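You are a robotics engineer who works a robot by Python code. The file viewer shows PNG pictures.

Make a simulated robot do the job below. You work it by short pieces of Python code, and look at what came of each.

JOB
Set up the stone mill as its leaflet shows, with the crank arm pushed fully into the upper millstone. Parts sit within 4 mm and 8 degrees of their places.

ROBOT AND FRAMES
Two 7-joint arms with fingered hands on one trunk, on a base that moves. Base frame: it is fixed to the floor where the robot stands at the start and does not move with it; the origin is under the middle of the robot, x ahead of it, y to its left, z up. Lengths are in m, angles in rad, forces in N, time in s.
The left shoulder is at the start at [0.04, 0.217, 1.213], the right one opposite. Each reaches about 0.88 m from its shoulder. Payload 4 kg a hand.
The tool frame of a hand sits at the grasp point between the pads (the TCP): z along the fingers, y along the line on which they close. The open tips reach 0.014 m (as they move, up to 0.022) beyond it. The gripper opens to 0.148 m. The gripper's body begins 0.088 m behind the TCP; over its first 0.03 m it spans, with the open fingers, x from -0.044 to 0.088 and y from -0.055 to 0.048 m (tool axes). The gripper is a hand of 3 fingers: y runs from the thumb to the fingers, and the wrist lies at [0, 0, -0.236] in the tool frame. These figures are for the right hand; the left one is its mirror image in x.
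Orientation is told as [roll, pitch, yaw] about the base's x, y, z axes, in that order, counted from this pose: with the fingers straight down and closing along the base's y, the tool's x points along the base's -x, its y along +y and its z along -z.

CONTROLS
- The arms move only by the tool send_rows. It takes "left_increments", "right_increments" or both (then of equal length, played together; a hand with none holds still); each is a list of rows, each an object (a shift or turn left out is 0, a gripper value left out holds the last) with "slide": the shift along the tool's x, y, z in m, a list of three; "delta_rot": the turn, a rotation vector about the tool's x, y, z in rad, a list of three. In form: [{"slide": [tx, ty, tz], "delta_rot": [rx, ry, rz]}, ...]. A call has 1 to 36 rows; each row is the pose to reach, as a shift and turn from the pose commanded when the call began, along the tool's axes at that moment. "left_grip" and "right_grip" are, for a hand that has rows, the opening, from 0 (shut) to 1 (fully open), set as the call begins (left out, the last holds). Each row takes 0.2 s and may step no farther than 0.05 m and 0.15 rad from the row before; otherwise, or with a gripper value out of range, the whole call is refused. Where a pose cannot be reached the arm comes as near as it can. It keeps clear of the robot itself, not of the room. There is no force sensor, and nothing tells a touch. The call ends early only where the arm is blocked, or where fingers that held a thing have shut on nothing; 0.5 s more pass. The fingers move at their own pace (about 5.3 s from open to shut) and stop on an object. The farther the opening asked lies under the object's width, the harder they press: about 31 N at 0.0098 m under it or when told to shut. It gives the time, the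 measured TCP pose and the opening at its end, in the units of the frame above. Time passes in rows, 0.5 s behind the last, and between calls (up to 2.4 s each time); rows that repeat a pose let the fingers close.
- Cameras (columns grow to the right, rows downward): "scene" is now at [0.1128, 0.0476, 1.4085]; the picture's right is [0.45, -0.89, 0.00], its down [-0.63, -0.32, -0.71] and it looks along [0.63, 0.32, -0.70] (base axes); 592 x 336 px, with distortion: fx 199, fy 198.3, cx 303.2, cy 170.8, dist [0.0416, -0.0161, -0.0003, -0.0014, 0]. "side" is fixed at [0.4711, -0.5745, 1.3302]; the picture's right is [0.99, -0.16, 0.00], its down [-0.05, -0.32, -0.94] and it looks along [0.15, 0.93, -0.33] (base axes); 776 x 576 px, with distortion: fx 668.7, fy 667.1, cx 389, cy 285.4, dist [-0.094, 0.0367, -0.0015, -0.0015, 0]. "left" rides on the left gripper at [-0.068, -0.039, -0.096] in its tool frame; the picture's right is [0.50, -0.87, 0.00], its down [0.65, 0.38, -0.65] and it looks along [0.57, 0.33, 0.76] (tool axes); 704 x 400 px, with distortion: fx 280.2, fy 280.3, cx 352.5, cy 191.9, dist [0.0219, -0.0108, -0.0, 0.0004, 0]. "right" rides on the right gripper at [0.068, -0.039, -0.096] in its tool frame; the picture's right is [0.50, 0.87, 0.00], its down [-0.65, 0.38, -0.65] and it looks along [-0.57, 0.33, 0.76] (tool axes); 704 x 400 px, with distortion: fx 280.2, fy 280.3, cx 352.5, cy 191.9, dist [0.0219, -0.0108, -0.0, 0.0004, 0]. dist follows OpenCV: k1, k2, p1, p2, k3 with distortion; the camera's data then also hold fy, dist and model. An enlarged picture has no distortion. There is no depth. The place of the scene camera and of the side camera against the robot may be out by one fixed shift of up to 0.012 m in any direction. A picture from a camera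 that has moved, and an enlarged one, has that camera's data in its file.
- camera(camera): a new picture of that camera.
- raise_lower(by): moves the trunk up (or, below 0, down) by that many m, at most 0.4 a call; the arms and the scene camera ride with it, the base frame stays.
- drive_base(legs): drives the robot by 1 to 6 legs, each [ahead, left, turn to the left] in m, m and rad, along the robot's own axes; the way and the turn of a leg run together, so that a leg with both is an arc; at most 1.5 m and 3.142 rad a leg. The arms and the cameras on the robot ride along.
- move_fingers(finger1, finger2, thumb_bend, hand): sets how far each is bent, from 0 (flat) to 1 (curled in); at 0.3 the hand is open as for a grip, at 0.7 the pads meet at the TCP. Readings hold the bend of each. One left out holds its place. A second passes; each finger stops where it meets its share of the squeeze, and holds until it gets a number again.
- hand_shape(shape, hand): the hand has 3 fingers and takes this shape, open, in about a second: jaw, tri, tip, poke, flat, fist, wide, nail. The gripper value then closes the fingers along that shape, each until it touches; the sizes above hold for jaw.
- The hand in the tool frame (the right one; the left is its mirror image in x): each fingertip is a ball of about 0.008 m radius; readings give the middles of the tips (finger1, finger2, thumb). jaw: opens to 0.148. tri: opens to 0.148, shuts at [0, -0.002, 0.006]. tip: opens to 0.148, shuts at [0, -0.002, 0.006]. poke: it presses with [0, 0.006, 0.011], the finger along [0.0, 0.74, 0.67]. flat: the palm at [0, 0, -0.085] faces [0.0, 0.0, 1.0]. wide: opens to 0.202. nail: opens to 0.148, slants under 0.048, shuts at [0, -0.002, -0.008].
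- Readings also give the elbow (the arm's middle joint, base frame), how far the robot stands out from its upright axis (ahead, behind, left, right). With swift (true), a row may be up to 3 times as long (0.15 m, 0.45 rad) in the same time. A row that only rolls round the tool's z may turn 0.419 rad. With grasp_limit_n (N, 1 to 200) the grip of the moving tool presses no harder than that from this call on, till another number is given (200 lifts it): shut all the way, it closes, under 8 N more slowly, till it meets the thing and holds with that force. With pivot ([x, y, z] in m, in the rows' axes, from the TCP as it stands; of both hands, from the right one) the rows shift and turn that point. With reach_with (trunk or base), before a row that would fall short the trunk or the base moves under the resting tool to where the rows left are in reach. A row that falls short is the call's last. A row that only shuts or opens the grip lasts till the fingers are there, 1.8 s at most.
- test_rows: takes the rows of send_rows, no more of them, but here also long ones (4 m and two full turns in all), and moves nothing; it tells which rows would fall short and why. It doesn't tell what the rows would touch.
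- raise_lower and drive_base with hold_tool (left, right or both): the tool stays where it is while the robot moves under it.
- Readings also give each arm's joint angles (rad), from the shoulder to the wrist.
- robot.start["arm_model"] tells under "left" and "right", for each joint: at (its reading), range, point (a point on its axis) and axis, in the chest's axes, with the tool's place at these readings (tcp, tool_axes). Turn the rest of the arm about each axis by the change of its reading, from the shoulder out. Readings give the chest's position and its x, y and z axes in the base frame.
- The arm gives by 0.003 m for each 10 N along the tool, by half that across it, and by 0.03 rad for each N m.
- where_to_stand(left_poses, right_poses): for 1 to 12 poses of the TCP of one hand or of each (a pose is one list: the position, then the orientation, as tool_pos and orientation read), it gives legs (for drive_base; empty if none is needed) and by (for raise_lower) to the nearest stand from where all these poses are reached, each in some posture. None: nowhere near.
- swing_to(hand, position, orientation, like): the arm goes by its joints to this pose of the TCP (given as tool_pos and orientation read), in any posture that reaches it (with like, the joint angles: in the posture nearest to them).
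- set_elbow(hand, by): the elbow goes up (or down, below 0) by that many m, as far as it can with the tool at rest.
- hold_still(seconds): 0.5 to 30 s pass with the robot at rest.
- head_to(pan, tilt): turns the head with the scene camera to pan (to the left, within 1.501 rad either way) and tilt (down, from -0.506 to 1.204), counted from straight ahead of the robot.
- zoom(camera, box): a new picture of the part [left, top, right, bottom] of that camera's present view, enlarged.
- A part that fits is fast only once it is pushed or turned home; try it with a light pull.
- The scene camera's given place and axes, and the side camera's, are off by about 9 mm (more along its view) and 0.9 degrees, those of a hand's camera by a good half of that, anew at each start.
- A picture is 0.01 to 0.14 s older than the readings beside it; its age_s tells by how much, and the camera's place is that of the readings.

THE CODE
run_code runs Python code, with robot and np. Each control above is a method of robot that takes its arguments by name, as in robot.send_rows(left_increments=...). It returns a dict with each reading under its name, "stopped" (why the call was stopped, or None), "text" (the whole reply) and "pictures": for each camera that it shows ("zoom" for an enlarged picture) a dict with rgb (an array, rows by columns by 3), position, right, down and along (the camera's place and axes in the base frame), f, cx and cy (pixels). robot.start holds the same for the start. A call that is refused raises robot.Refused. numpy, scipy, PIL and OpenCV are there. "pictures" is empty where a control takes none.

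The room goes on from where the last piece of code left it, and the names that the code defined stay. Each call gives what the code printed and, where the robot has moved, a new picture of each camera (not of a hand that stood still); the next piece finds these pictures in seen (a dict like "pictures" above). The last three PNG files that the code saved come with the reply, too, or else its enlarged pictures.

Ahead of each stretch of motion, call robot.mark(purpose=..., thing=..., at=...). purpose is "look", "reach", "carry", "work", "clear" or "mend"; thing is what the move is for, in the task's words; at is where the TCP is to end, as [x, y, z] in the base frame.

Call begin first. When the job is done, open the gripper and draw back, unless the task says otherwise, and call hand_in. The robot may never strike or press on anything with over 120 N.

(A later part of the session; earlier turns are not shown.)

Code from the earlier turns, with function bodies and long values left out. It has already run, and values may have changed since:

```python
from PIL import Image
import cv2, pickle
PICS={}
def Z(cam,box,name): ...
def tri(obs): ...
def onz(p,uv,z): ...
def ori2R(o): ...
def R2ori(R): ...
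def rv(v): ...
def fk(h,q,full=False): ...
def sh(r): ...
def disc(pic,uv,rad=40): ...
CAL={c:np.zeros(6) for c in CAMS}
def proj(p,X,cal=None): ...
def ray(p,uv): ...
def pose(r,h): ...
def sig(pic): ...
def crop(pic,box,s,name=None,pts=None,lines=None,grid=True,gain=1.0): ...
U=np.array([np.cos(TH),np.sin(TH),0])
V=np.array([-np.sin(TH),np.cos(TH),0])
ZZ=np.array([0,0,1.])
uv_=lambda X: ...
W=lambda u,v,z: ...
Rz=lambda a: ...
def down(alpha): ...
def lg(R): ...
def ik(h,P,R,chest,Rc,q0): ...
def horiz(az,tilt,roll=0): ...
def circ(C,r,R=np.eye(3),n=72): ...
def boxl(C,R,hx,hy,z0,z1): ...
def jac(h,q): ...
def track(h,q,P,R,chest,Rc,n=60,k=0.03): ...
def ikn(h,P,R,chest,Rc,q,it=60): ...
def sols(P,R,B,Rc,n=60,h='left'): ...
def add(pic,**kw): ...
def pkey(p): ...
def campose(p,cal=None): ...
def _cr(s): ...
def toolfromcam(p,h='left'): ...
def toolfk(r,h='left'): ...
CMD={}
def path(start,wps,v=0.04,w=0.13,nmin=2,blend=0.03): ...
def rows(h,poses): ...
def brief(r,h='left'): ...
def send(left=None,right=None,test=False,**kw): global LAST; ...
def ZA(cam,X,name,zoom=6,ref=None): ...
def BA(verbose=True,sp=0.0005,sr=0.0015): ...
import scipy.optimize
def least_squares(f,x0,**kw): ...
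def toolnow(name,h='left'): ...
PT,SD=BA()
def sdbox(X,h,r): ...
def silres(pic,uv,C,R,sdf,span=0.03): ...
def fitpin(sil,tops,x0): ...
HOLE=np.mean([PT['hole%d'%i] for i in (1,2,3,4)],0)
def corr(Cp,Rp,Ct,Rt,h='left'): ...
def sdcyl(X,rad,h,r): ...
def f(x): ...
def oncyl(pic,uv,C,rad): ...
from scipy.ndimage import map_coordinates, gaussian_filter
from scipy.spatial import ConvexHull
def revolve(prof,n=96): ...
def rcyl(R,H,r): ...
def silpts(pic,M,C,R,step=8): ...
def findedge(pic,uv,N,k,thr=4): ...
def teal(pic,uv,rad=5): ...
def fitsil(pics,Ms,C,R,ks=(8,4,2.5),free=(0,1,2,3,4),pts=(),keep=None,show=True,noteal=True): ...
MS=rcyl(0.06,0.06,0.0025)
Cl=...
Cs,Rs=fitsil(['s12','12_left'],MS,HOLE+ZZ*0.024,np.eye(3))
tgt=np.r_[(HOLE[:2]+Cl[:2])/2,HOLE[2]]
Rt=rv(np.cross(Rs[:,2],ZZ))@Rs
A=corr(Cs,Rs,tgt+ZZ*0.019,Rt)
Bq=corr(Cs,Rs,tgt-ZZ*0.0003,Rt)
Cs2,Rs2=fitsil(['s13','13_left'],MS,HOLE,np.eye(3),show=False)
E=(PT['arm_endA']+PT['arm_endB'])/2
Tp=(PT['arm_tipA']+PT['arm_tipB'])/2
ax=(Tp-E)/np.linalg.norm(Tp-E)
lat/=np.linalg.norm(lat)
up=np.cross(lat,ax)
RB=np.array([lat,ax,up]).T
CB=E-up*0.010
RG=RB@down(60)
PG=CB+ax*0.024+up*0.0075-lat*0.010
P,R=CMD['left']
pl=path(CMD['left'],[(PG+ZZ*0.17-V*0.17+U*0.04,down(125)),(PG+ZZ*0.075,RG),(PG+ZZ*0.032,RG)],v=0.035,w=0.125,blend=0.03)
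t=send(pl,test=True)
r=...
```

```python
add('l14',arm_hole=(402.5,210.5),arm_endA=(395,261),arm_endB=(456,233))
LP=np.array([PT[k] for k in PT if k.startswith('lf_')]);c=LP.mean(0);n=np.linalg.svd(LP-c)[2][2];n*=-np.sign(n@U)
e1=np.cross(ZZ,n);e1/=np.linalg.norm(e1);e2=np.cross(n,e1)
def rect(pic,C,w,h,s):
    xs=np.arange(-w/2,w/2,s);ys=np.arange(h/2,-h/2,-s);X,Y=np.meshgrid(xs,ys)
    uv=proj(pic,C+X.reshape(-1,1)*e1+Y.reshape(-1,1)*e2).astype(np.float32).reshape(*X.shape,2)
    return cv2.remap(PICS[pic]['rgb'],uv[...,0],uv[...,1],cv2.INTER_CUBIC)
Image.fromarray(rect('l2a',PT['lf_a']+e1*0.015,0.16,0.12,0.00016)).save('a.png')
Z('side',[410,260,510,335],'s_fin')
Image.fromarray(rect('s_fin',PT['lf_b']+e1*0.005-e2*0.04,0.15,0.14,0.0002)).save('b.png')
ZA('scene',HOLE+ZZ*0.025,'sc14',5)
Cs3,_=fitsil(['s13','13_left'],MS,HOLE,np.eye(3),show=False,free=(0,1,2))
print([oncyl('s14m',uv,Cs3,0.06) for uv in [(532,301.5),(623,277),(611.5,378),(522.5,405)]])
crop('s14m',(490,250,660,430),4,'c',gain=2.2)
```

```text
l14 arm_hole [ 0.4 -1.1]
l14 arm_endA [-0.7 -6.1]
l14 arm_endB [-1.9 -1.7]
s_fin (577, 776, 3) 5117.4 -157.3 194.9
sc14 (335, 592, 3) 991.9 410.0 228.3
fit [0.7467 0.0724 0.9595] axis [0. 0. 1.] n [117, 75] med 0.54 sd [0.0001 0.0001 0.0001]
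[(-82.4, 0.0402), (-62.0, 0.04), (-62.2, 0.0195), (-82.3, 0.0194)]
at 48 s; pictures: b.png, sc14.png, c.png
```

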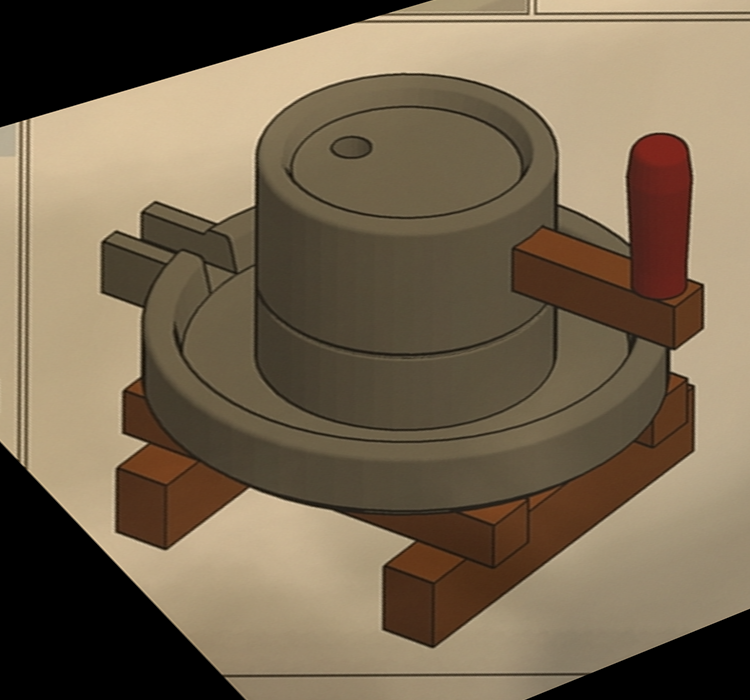

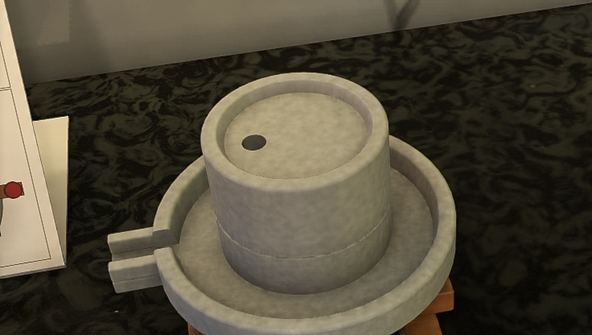

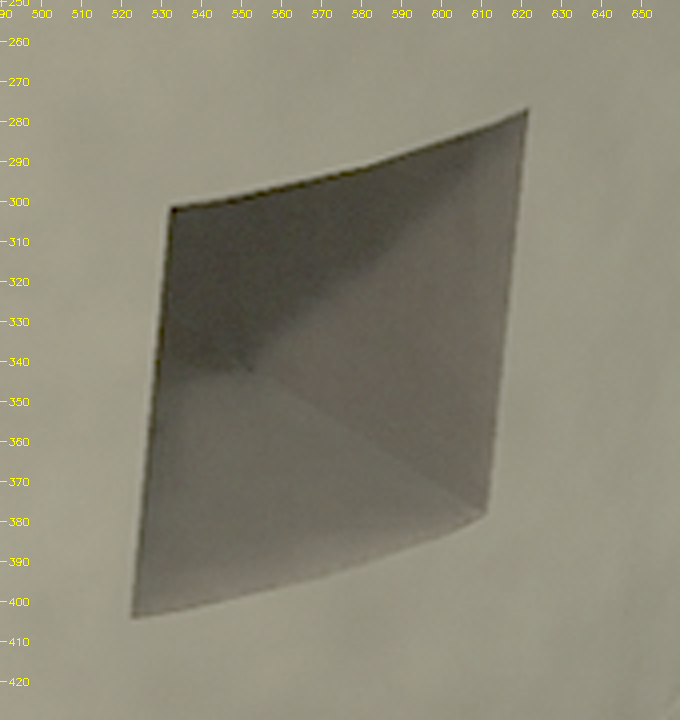

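```python
r=send(path(CMD['left'],[(PG+ZZ*0.0005,RG)],v=0.012))
r=robot.move_fingers(finger1=0.645,finger2=0.645,thumb_bend=0.585,hand='left');brief(r)
ZA('left',PG,'l15',2.5);Z('side',[300,290,429,386],'s15')
```

```text
t 50.0 stopped None
cmd  [0.5739 0.351  0.8786] [ 0.     -0.0712  1.8657]
read [0.5755 0.3499 0.8783] [ 0.003 -0.071  1.868]
cam  [0.5741 0.3508 0.8774] [ 0.0049 -0.0725  1.8693]
fk   [0.5705 0.3525 0.88  ] [ 0.0016 -0.0718  1.871 ]
w 0.0515 [0.56, 0.56, 0.56] [[-0.0291, 0.0172, 0.0066], [0.0297, 0.0161, 0.0065], [0.0004, -0.0342, 0.0051]]
q [1.293, 1.756, -1.686, 2.056, -2.187, 1.506, 0.604] elbow [0.3679, 0.4834, 1.2205] chest [0.1358, -0.0459, 1.21]
t 50.8 stopped None
cmd  [0.5739 0.351  0.8786] [ 0.     -0.0712  1.8657]
read [0.5755 0.3498 0.8782] [ 0.003 -0.071  1.868]
cam  [0.5741 0.3507 0.8773] [ 0.0051 -0.0727  1.869 ]
fk   [0.5705 0.3525 0.88  ] [ 0.0016 -0.0718  1.871 ]
w 0.0281 [0.64, 0.64, 0.58] [[-0.0167, 0.0093, 0.0064], [0.0166, 0.0098, 0.0059], [0.0, -0.0303, 0.0057]]
q [1.293, 1.756, -1.686, 2.056, -2.187, 1.506, 0.604] elbow [0.3679, 0.4834, 1.2205] chest [0.1358, -0.0459, 1.21]
l15 (397, 704, 3) 696.6 376.6 215.3
s15 (577, 776, 3) 3993.7 534.8 -27.6
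at 51 s; pictures: scene, left, side, l15.png, s15.png
```

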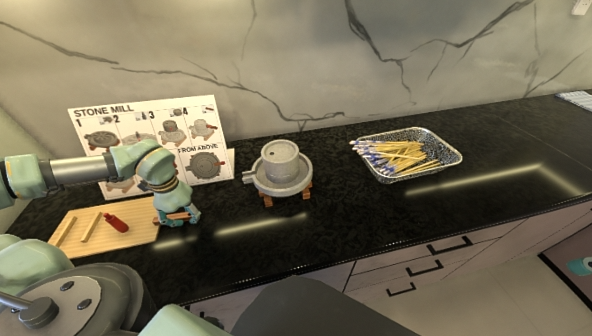

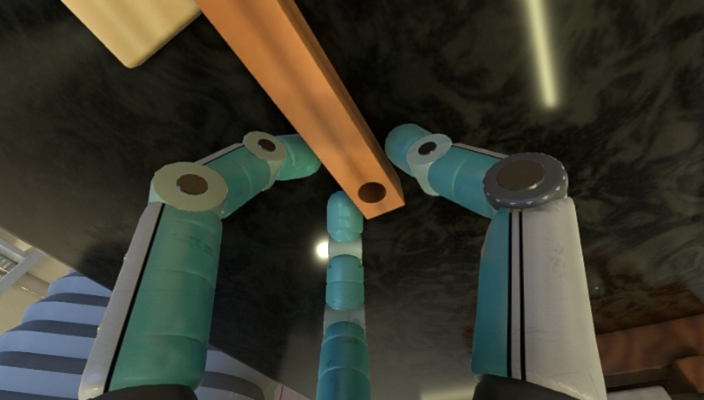

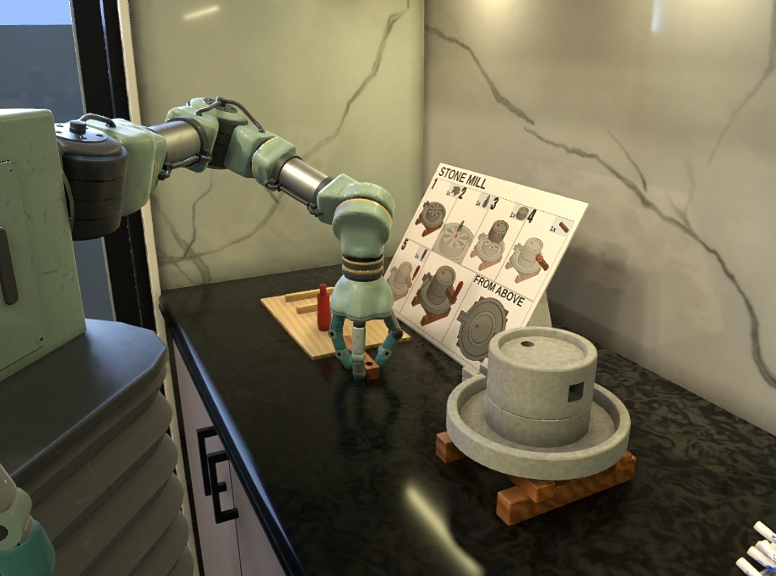

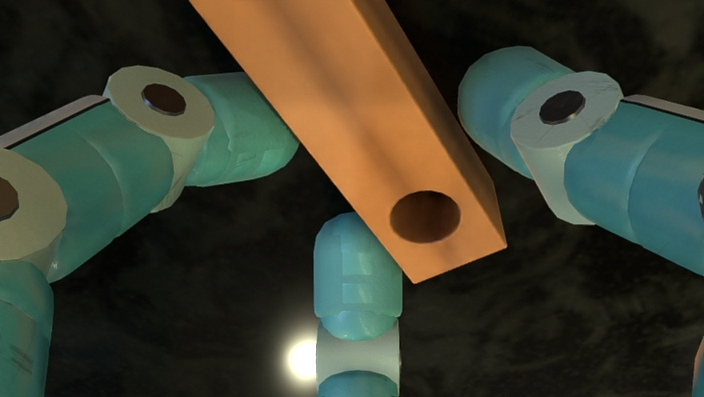

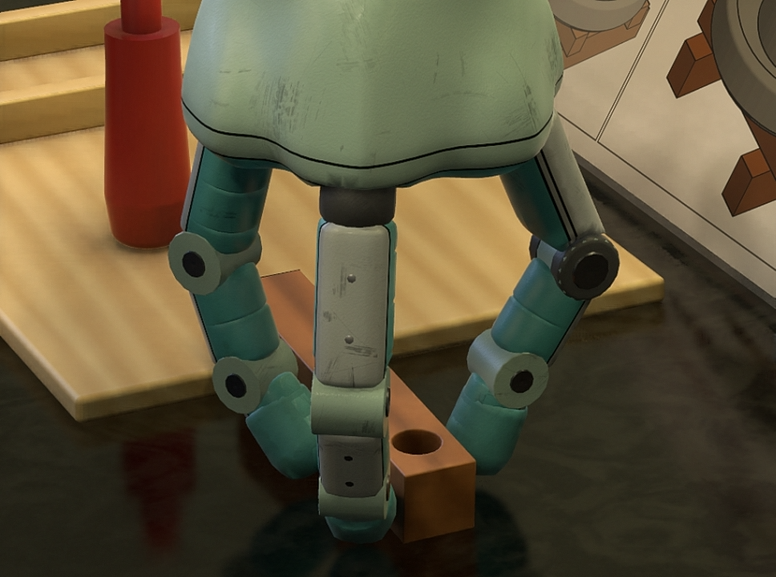

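```python
r=robot.move_fingers(finger1=0.68,finger2=0.68,thumb_bend=0.75,hand='left');brief(r);S16=r
ZA('left',PG,'l16',2.5);Z('side',[300,290,429,386],'s16')
```

```text
t 52.0 stopped None
cmd  [0.5739 0.351  0.8786] [ 0.     -0.0712  1.8657]
read [0.5722 0.3505 0.8795] [ 0.003 -0.071  1.868]
cam  [0.5717 0.3509 0.879 ] [ 0.0049 -0.0732  1.8696]
fk   [0.5688 0.3501 0.8822] [ 0.0006 -0.0716  1.8713]
w 0.017 [0.66, 0.66, 0.67] [[-0.0106, 0.0097, 0.0072], [0.011, 0.0092, 0.007], [0.0001, -0.0208, 0.0097]]
q [1.293, 1.758, -1.684, 2.059, -2.187, 1.508, 0.604] elbow [0.3678, 0.4857, 1.2173] chest [0.1344, -0.0483, 1.2109]
l16 (397, 704, 3) 696.2 361.9 222.8
s16 (577, 776, 3) 3993.7 534.8 -27.6
at 52 s; pictures: scene, left, side, l16.png, s16.png
```

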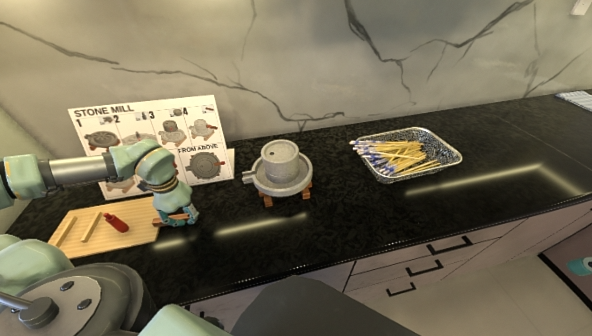

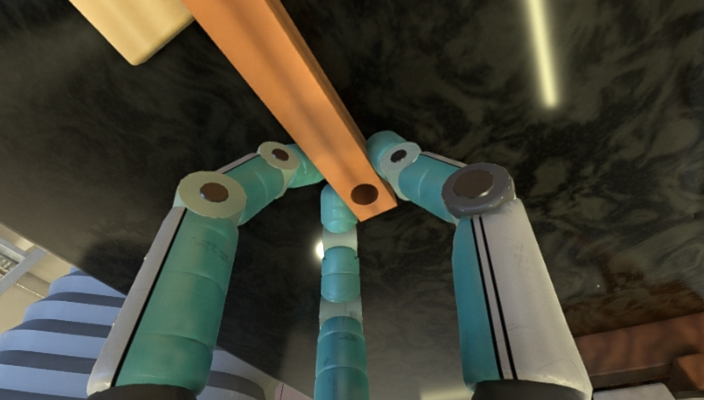

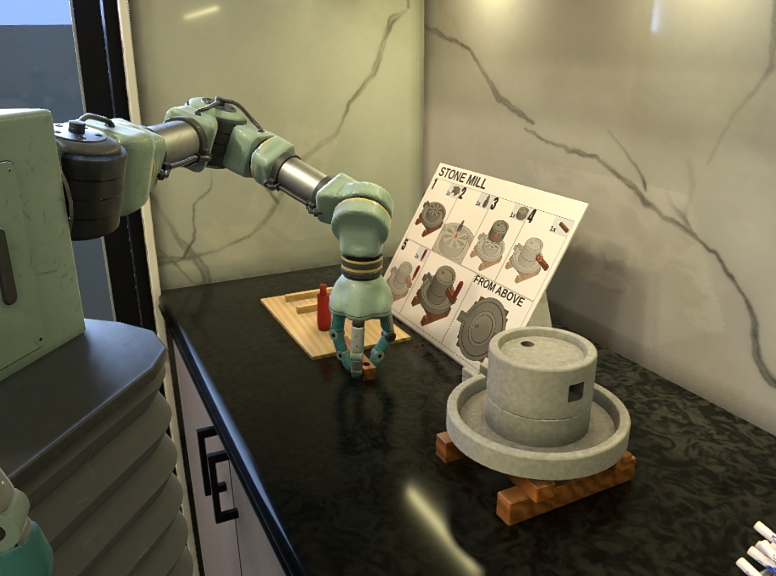

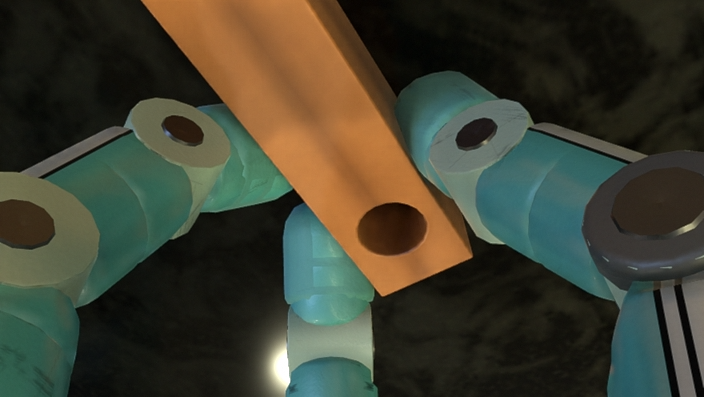

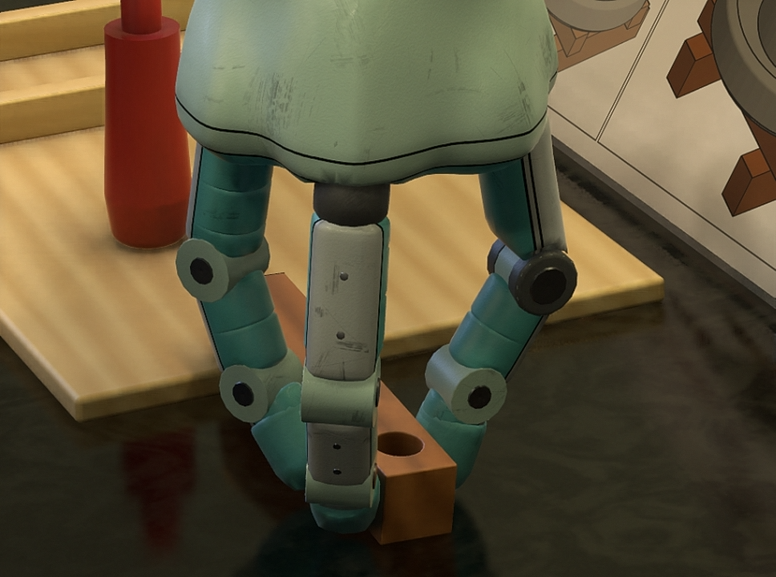

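```python
SAZ=np.radians(-72.25);SO=np.array([np.cos(SAZ),np.sin(SAZ),0]);MC=np.r_[Cs3[:2],Cs3[2]+0.0298]
RBt=Rz(SAZ+np.pi/2)
T=corr(CB,RB,MC+SO*0.187,RBt)
P,R=CMD['left']
pl=path(CMD['left'],[(P+ZZ*0.05,R),(W(0.655,-0.03,1.06),T[1]),(W(0.70,-0.32,1.06),T[1]),T],v=0.03,blend=0.03)
t=send(pl,test=True)
if 'every row' in t['text']:
    robot.mark(purpose='carry',thing='crank arm to the socket of the upper millstone',at=[float(a) for a in T[0]])
    r=send(pl);S17=r
    ZA('left',T[0],'l17',2);Z('side',[545,345,700,460],'s17');ZA('scene',MC+SO*0.09,'sc17',5)
```

```text
24 rows: every row is in reach
left fingertips at the last pose, as now bent (base frame): [[0.776, -0.079, 0.989], [0.783, -0.1, 0.989], [0.808, -0.08, 0.986]]
t 57.7 stopped None
cmd  [ 0.7869 -0.0859  0.9973] [0.     0.     1.8806]
read [ 0.7867 -0.0872  0.9963] [ 0.001 -0.003  1.881]
cam  [ 0.7864 -0.0868  0.996 ] [-0.0002 -0.0045  1.8792]
fk   [ 0.7837 -0.0871  1.    ] [-0.002  -0.0034  1.8783]
w 0.0171 [0.66, 0.66, 0.66] [[-0.011, 0.0078, 0.0065], [0.011, 0.0083, 0.0067], [0.0001, -0.0218, 0.0101]]
q [1.525, 0.501, -1.396, 1.166, -2.384, 2.094, 0.656] elbow [0.6207, 0.1398, 1.2018] chest [0.1384, -0.0488, 1.2138]
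l17 (397, 704, 3) 557.6 368.7 214.0
s17 (577, 776, 3) 3186.2 -748.9 -284.4
sc17 (335, 592, 3) 993.1 286.7 253.4
at 58 s; pictures: scene, left, side, l17.png, s17.png, sc17.png
```

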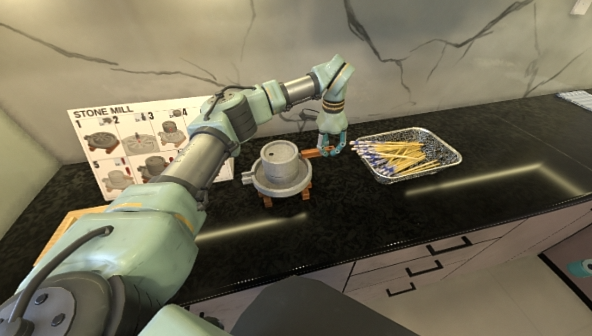

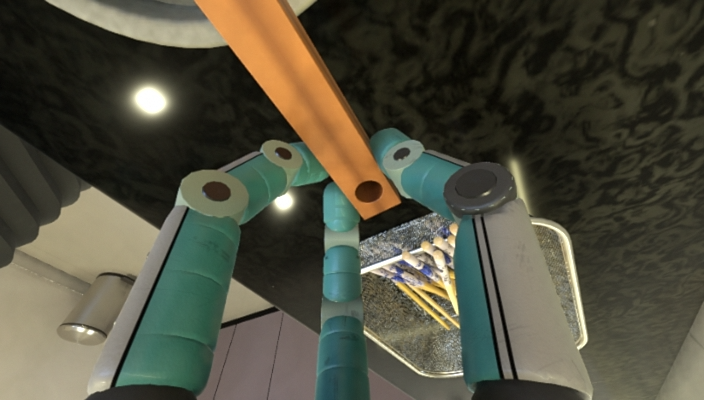

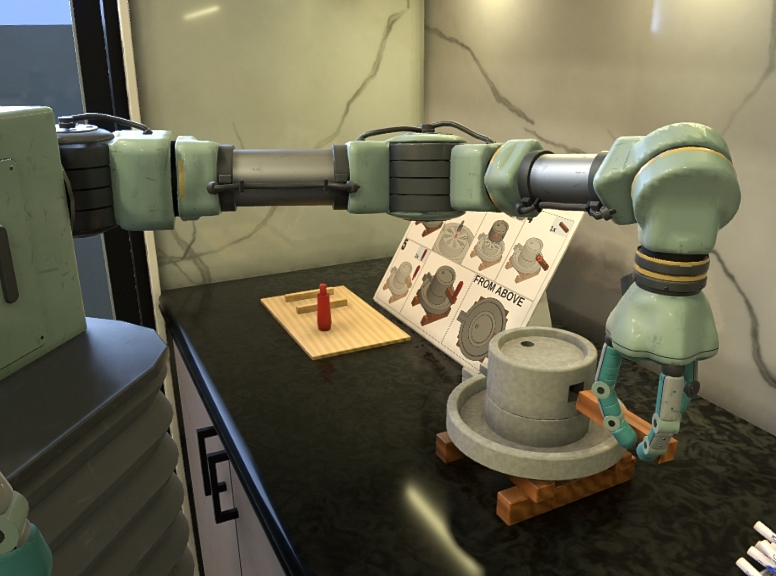

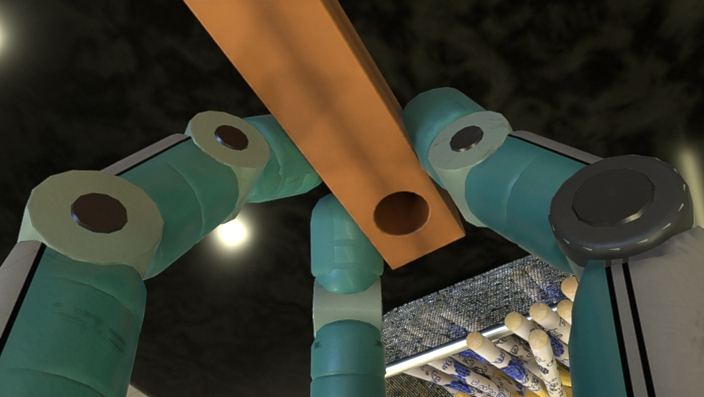

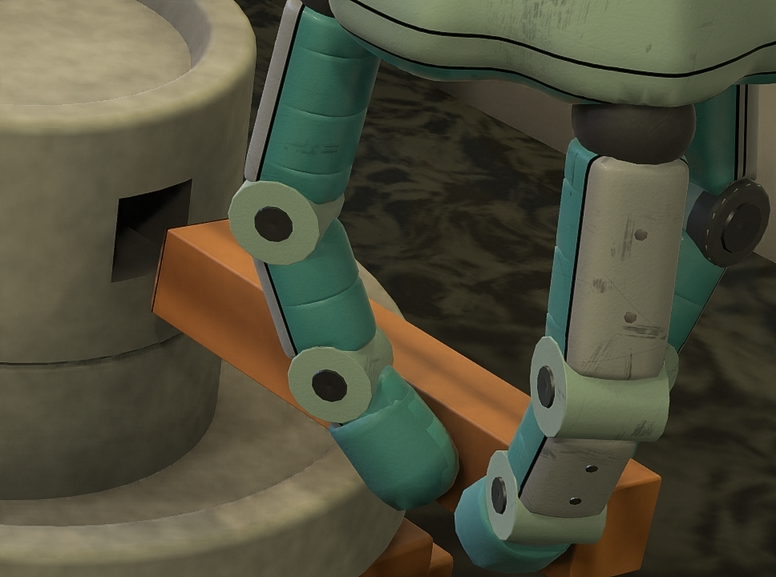

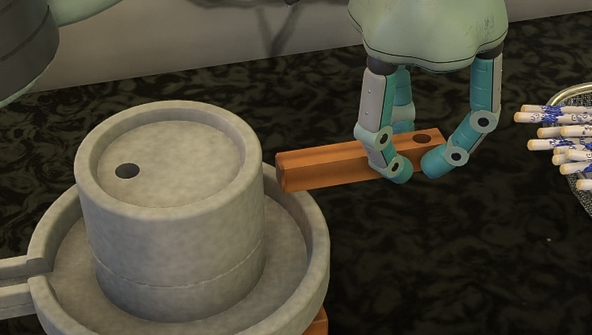

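```python
def register(pic,M,C,R,free=(3,4),ks=(6,3,2),pts=(),keep=None):
    key=pkey(pic);CAL.setdefault(key,np.zeros(6));free=list(free)
    for k in ks:
        X,N=silpts(pic,M,C,R,5);Xw=C+X@R.T;uv=proj(pic,Xw);e,ok=findedge(pic,uv,N,k);ok&=~teal(pic,e)
        if keep: ok&=keep(X)
        def f(y):
            c=np.zeros(6);c[free]=y;cal=dict(CAL);cal[key]=c
            return np.concatenate([((proj(pic,Xw[ok],cal)-e[ok])*N[ok]).sum(1),c[:3]/0.001,c[3:]/0.003]+[2*(proj(pic,np.array(X_),cal)-uv_) for X_,uv_ in pts])
        o=scipy.optimize.least_squares(f,CAL[key][free],x_scale=0.001,loss='soft_l1',f_scale=0.5);c=np.zeros(6);c[free]=o.x;CAL[key]=c
    print('reg',pic,CAL[key],ok.sum(),np.median(np.abs(o.fun)).round(2))
register('sc17',MS,Cs3,np.eye(3),keep=lambda X:X[:,2]>0.004)
print(tri([('s14m',(281,53.5)),('sc17',(127,171))])[0]-Cs3)
BL=0.1133
MB=np.array([[sx*0.01,y,sz*0.01] for sx in(-1,1) for sz in(-1,1) for y in(0,BL)]+[[sx*0.0085,BL+0.0015,sz*0.0085] for sx in(-1,1) for sz in(-1,1)])
pts=[('s17',(-.01,BL,.01),(168,230.5)),('s17',(-.01,BL,-.01),(153,311)),('s17',(.01,0,.01),(661,479)),('s17',(.01,0,-.01),(640,571)),
('l17',(-.01,0,.01),(393,269)),('l17',(.01,0,.01),(465,235)),('l17',(0,.0142,.01),(402,213.5)),
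('sc17',(-.01,BL,.01),(282,168)),('sc17',(.01,BL,.01),(277,153)),('sc17',(-.01,BL,-.01),(286,192)),('sc17',(.01,0,.01),(437,128)),('sc17',(0,.0142,.01),(422,138.5))]
def fitpts(pts,C,R):
    f=lambda x:np.concatenate([proj(p,C+x[:3]+R@rv(x[3:])@np.array(X))-uv for p,X,uv in pts])
    o=scipy.optimize.least_squares(f,np.zeros(6),x_scale=0.01);print(np.round(o.fun,1));return C+o.x[:3],R@rv(o.x[3:])
def barrep(C,R):
    print('end',RBt.T@(C-MC),'tip',RBt.T@(C+R[:,1]*BL-MC),'rot deg (pitch,roll,yaw)',np.degrees(lg(RBt.T@R)))
Cb,Rb=fitpts(pts,MC+SO*0.187,RBt);barrep(Cb,Rb)
Cb,Rb=fitsil(['s17','l17','sc17'],MB,Cb,Rb,ks=(3,2),free=range(6),pts=pts);barrep(Cb,Rb)
```

```text
reg sc17 [ 0.      0.      0.     -0.0004 -0.0032  0.    ] 74 0.22
[-0.0078  0.0256  0.0517]
[-1.3 -1.1  1.3  0.9 -3.   0.5 -1.4  0.4  0.4 -0.4  3.7  1.9  2.1  0.7  0.9  1.4 -0.3 -1.2 -2.4  1.2  1.   0.3  0.8  1. ]
end [-0.003  -0.1865 -0.0022] tip [ 0.0001 -0.0732 -0.0011] rot deg (pitch,roll,yaw) [ 0.5689  2.7097 -1.5361]
fit [ 0.8012 -0.1059  0.9874] axis [0.0801 0.0186 0.9966] n [83, 7, 33] med 0.49 sd [0.0001 0.0001 0.0001 0.0017 0.007  0.0014]
end [-0.0024 -0.1864 -0.0019] tip [ 0.0001 -0.0732 -0.0013] rot deg (pitch,roll,yaw) [ 0.3327  4.7026 -1.253 ]
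at 58 s; pictures: fit_s17.png, fit_l17.png, fit_sc17.png
```

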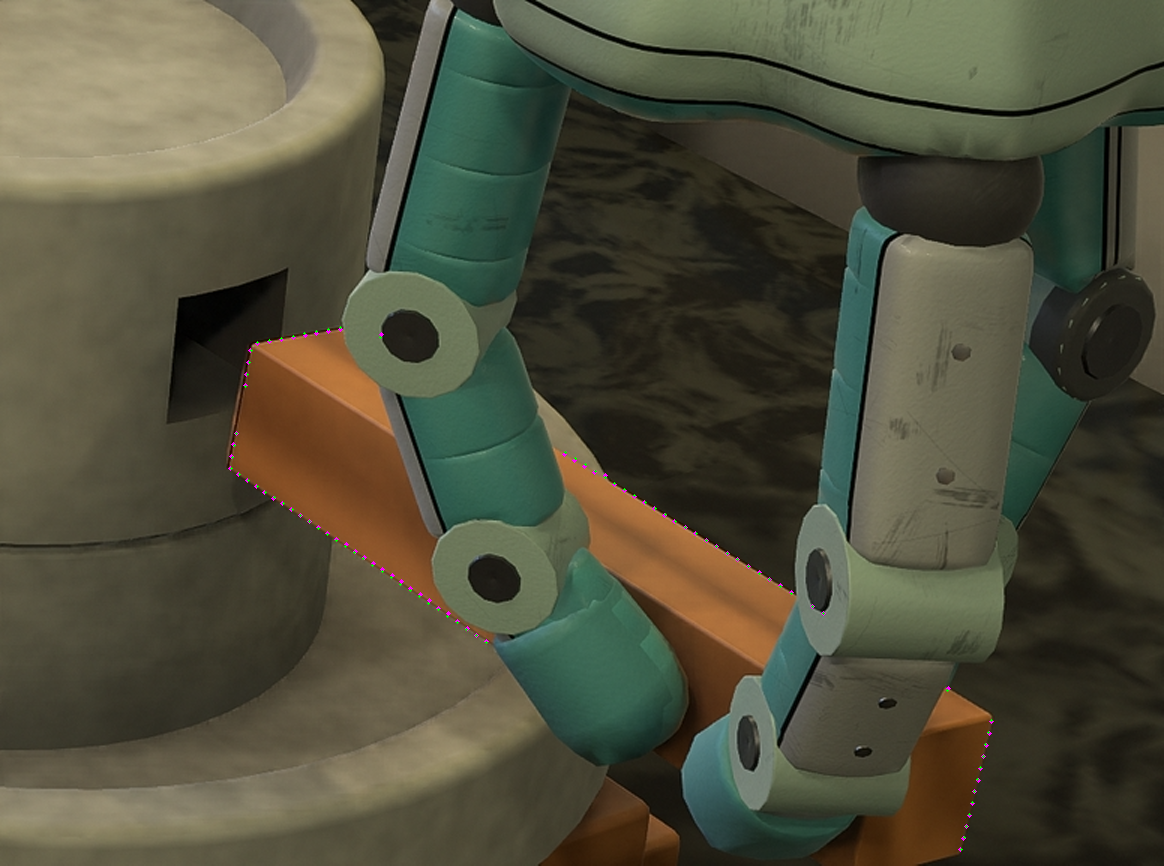

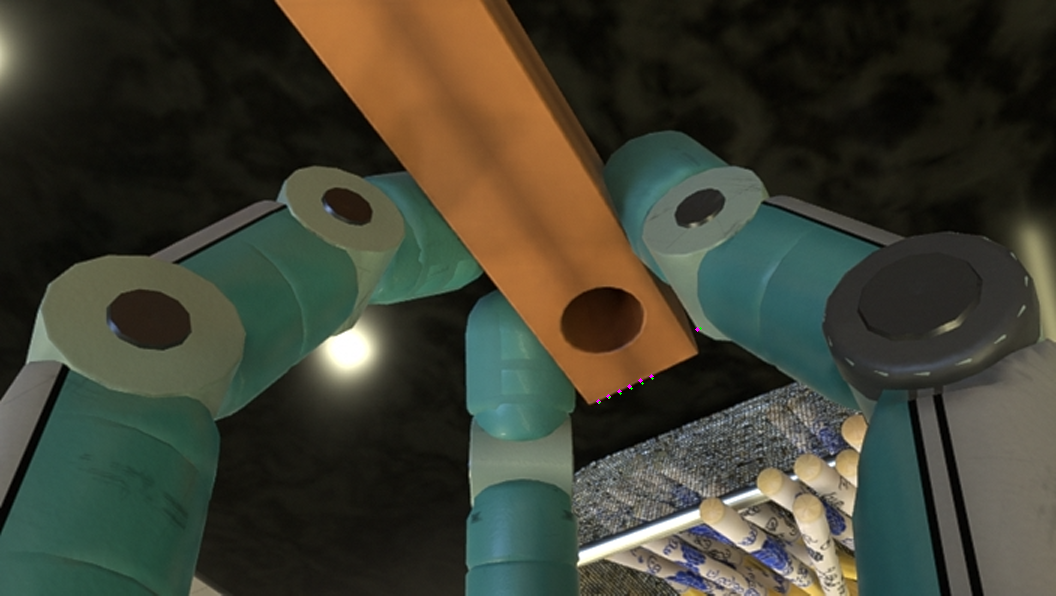

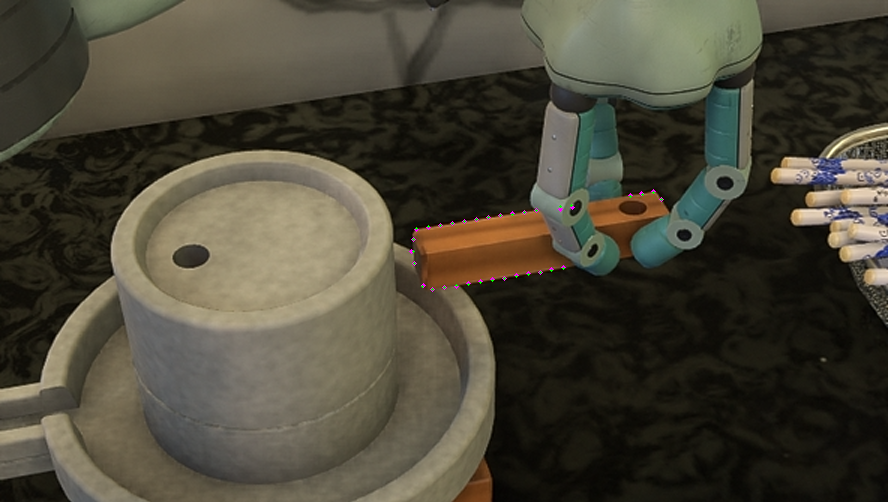

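```python
T=corr(Cb,Rb@rv([0,0.005,0]),MC+SO*0.1775,RBt)
r=send(path(CMD['left'],[T],v=0.006,w=0.04));S18=r
ZA('left',T[0],'l18',2);Z('side',[545,345,700,460],'s18');ZA('scene',MC+SO*0.09,'sc18',5)
register('sc18',MS,Cs3,np.eye(3),keep=lambda X:X[:,2]>0.004)
def silpts(pic,M,C,R,step=8):
    o,Rc=campose(pic);Y=(C+M@R.T-o)@Rc;uv=Y[:,:2]/Y[:,2:]*PICS[pic]['f'];h=ConvexHull(uv).vertices;X=[];N=[];acc=0
    for i,j in zip(h,np.roll(h,-1)):
        d=uv[j]-uv[i];L=np.linalg.norm(d)
        while acc<L:
            s=acc/L;X.append(M[i]*(1-s)+M[j]*s);N.append([d[1]/L,-d[0]/L]);acc+=step
        acc-=L
    return np.array(X),np.array(N)
Cb,Rb=fitsil(['s18','l18','sc18'],MB,MC+SO*0.1775,RBt,ks=(9,6,5),free=range(6));barrep(Cb,Rb)
```

```text
t 59.1 stopped None
cmd  [ 0.7852 -0.0772  0.9983] [-0.087   0.0068  1.9022]
read [ 0.7861 -0.0778  0.9963] [-0.084  0.002  1.9  ]
cam  [ 0.7868 -0.0772  0.9961] [-0.0863  0.0015  1.9004]
fk   [ 0.7835 -0.0769  1.0001] [-0.0864  0.0035  1.8999]
w 0.0171 [0.66, 0.66, 0.66] [[-0.011, 0.0078, 0.0065], [0.011, 0.0083, 0.0067], [0.0001, -0.0218, 0.0101]]
q [1.518, 0.548, -1.398, 1.293, -2.443, 2.075, 0.759] elbow [0.6214, 0.161, 1.2036] chest [0.1384, -0.0487, 1.2138]
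l18 (397, 704, 3) 557.6 376.6 206.0
s18 (577, 776, 3) 3186.2 -748.9 -284.4
sc18 (335, 592, 3) 993.1 286.7 253.4
reg sc18 [ 0.      0.      0.     -0.0004 -0.0032  0.    ] 74 0.25
fit [ 0.8014 -0.0958  0.9896] axis [0.0327 0.0179 0.9993] n [109, 52, 35] med 0.49 sd [0.0001 0.0001 0.0001 0.0018 0.0054 0.0023]
end [ 0.0009 -0.1768  0.0003] tip [ 0.0004 -0.0635 -0.0005] rot deg (pitch,roll,yaw) [-0.4035  2.1     0.2209]
at 59 s; pictures: scene, left, side, fit_s18.png, fit_l18.png, fit_sc18.png
```

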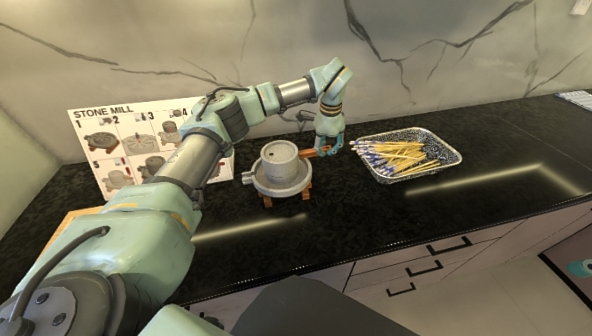

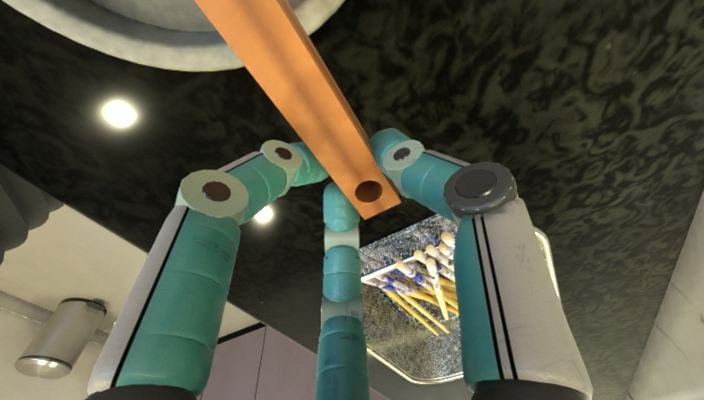

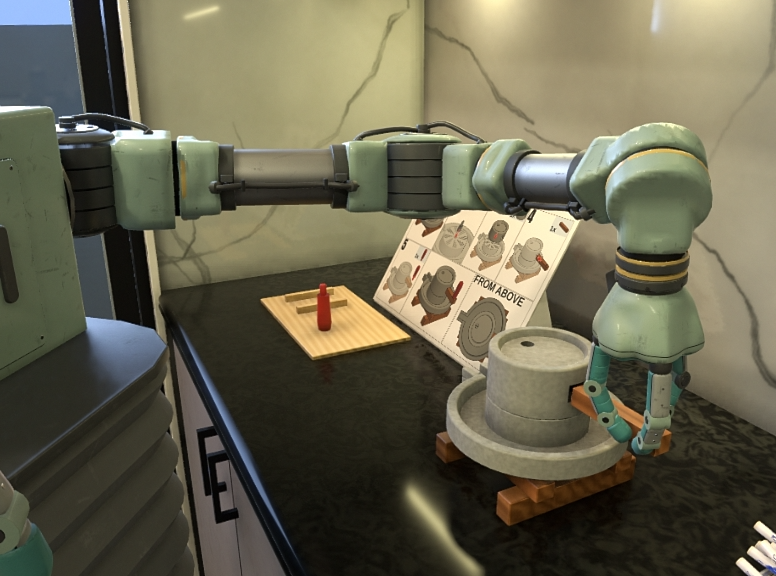

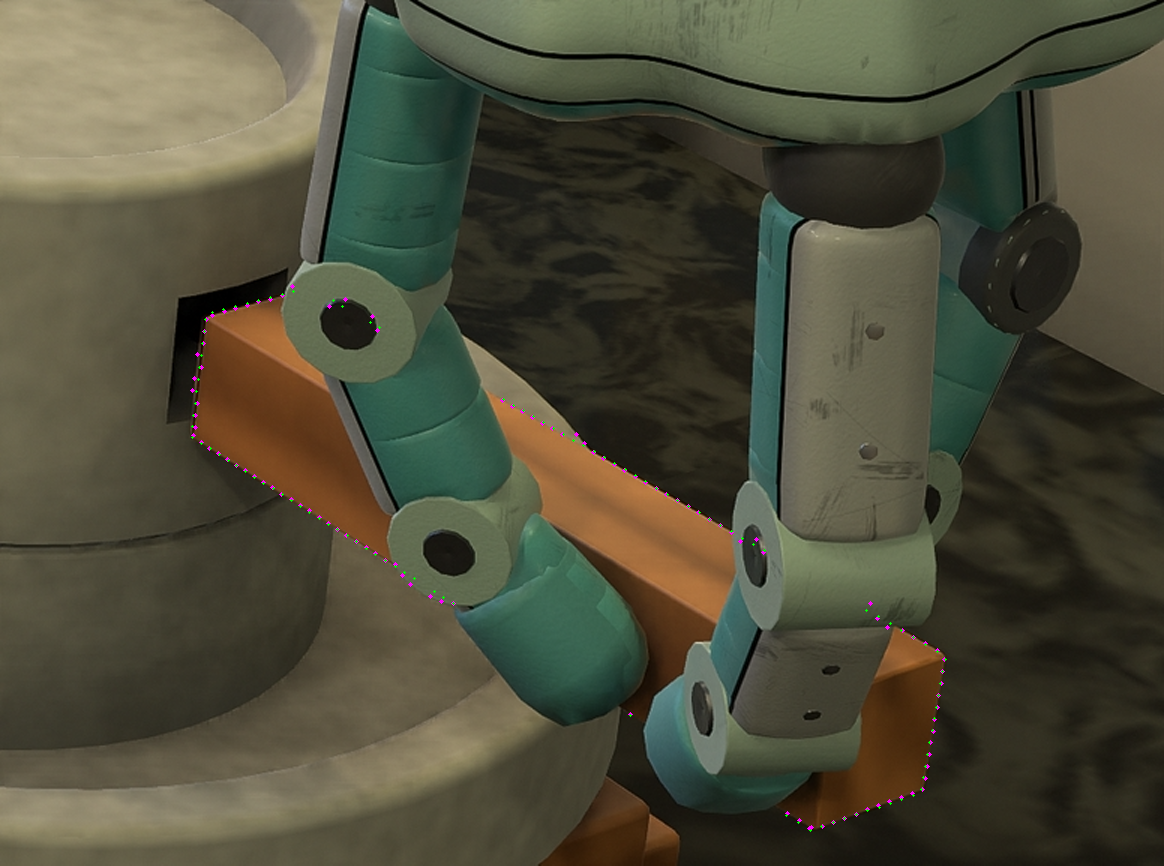

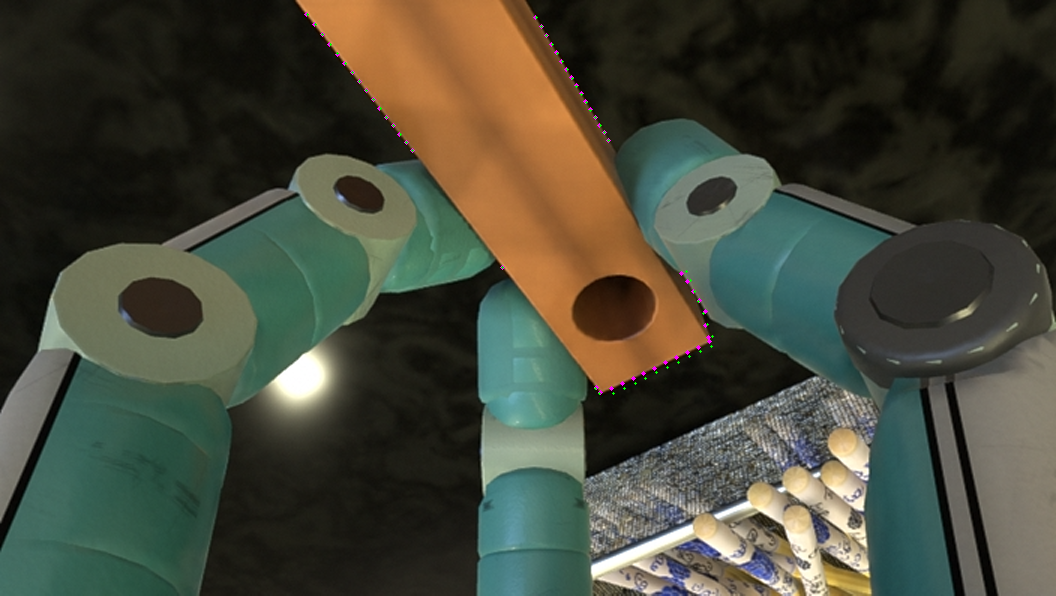

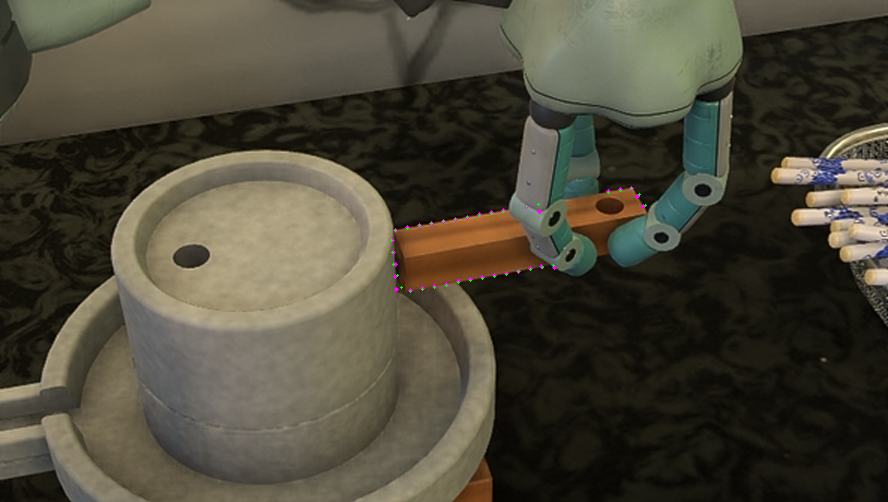

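```python
Rb2=Rb@rv([0,-np.radians(0.9),0])
A=corr(Cb,Rb2,MC+SO*0.175,RBt);Bq=corr(Cb,Rb2,MC+SO*0.150,RBt);Fin=corr(Cb,Rb2,MC+SO*0.137,RBt)
robot.mark(purpose='work',thing='push the crank arm into the upper millstone',at=[float(a) for a in Fin[0]])
Z('side',[420,320,700,530],'sm18')
r=send([A]+path(A,[Bq],v=0.004));S19=r
def shift(a,b,box):
    l,t,r_,b_=box;g=lambda n:cv2.GaussianBlur(cv2.cvtColor(PICS[n]['rgb'],cv2.COLOR_RGB2GRAY).astype(np.float32),(0,0),1)[t:b_,l:r_]
    try:
        _,w=cv2.findTransformECC(g(a),g(b),np.eye(2,3,dtype=np.float32),cv2.MOTION_TRANSLATION);return np.round(w[:,2],2)
    except Exception as e: return 'fail'
def barcheck(n,dist,show=False):
    ZA('left',CMD['left'][0],'l'+n,2);ZA('scene',MC+SO*0.09,'sc'+n,5);Z('side',[420,320,700,530],'sm'+n);Z('side',[545,345,700,460],'s'+n)
    print('foot',shift('sm18','sm'+n,(205,450,300,570)),'foot2',shift('sm18','sm'+n,(30,290,110,390)),'feed',shift('sm18','sm'+n,(250,40,330,85)))
    register('sc'+n,MS,Cs3,np.eye(3),keep=lambda X:X[:,2]>0.004)
    C,R=fitsil(['s'+n,'l'+n,'sc'+n],MB,MC+SO*dist,RBt,ks=(9,6,4),free=range(6),keep=lambda p,m,X,uv:X[:,1]<dist-0.066,show=show);barrep(C,R);return C,R
Cb,Rb=barcheck('19',0.150)
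```

```text
sm18 (577, 776, 3) 1760.8 -76.7 -91.4
t 61.1 stopped None
cmd  [ 0.7761 -0.0519  0.998 ] [-0.1081  0.0002  1.8982]
read [ 0.7767 -0.0534  0.9971] [-0.103 -0.002  1.901]
cam  [ 0.7756 -0.0537  0.9957] [-0.1045 -0.0023  1.8987]
fk   [ 0.7744 -0.0516  1.0005] [-0.1074 -0.0023  1.9011]
w 0.0171 [0.66, 0.67, 0.66] [[-0.011, 0.0078, 0.0065], [0.011, 0.0083, 0.0067], [0.0001, -0.0218, 0.0101]]
q [1.515, 0.625, -1.403, 1.412, -2.454, 2.086, 0.794] elbow [0.6183, 0.1866, 1.2016] chest [0.1383, -0.0485, 1.2138]
l19 (397, 704, 3) 557.6 368.7 214.0
sc19 (335, 592, 3) 993.1 281.6 253.4
sm19 (577, 776, 3) 1760.8 -76.7 -91.4
s19 (577, 776, 3) 3186.2 -748.9 -284.4
foot [-0.02 -0.03] foot2 [0.09 0.14] feed [-0.32 -0.  ]
reg sc19 [ 0.      0.      0.     -0.0004 -0.003   0.    ] 74 0.22
fit [ 0.7927 -0.071   0.9887] axis [0.0241 0.0351 0.9991] n [56, 15, 17] med 0.25 sd [0.0002 0.0001 0.0002 0.0103 0.0128 0.0156]
end [ 0.0002 -0.1506 -0.0006] tip [ 0.0045 -0.0374 -0.0037] rot deg (pitch,roll,yaw) [-1.5299  1.8964 -2.2012]
at 61 s; pictures: scene, left, side, sc19.png, sm19.png, s19.png
```

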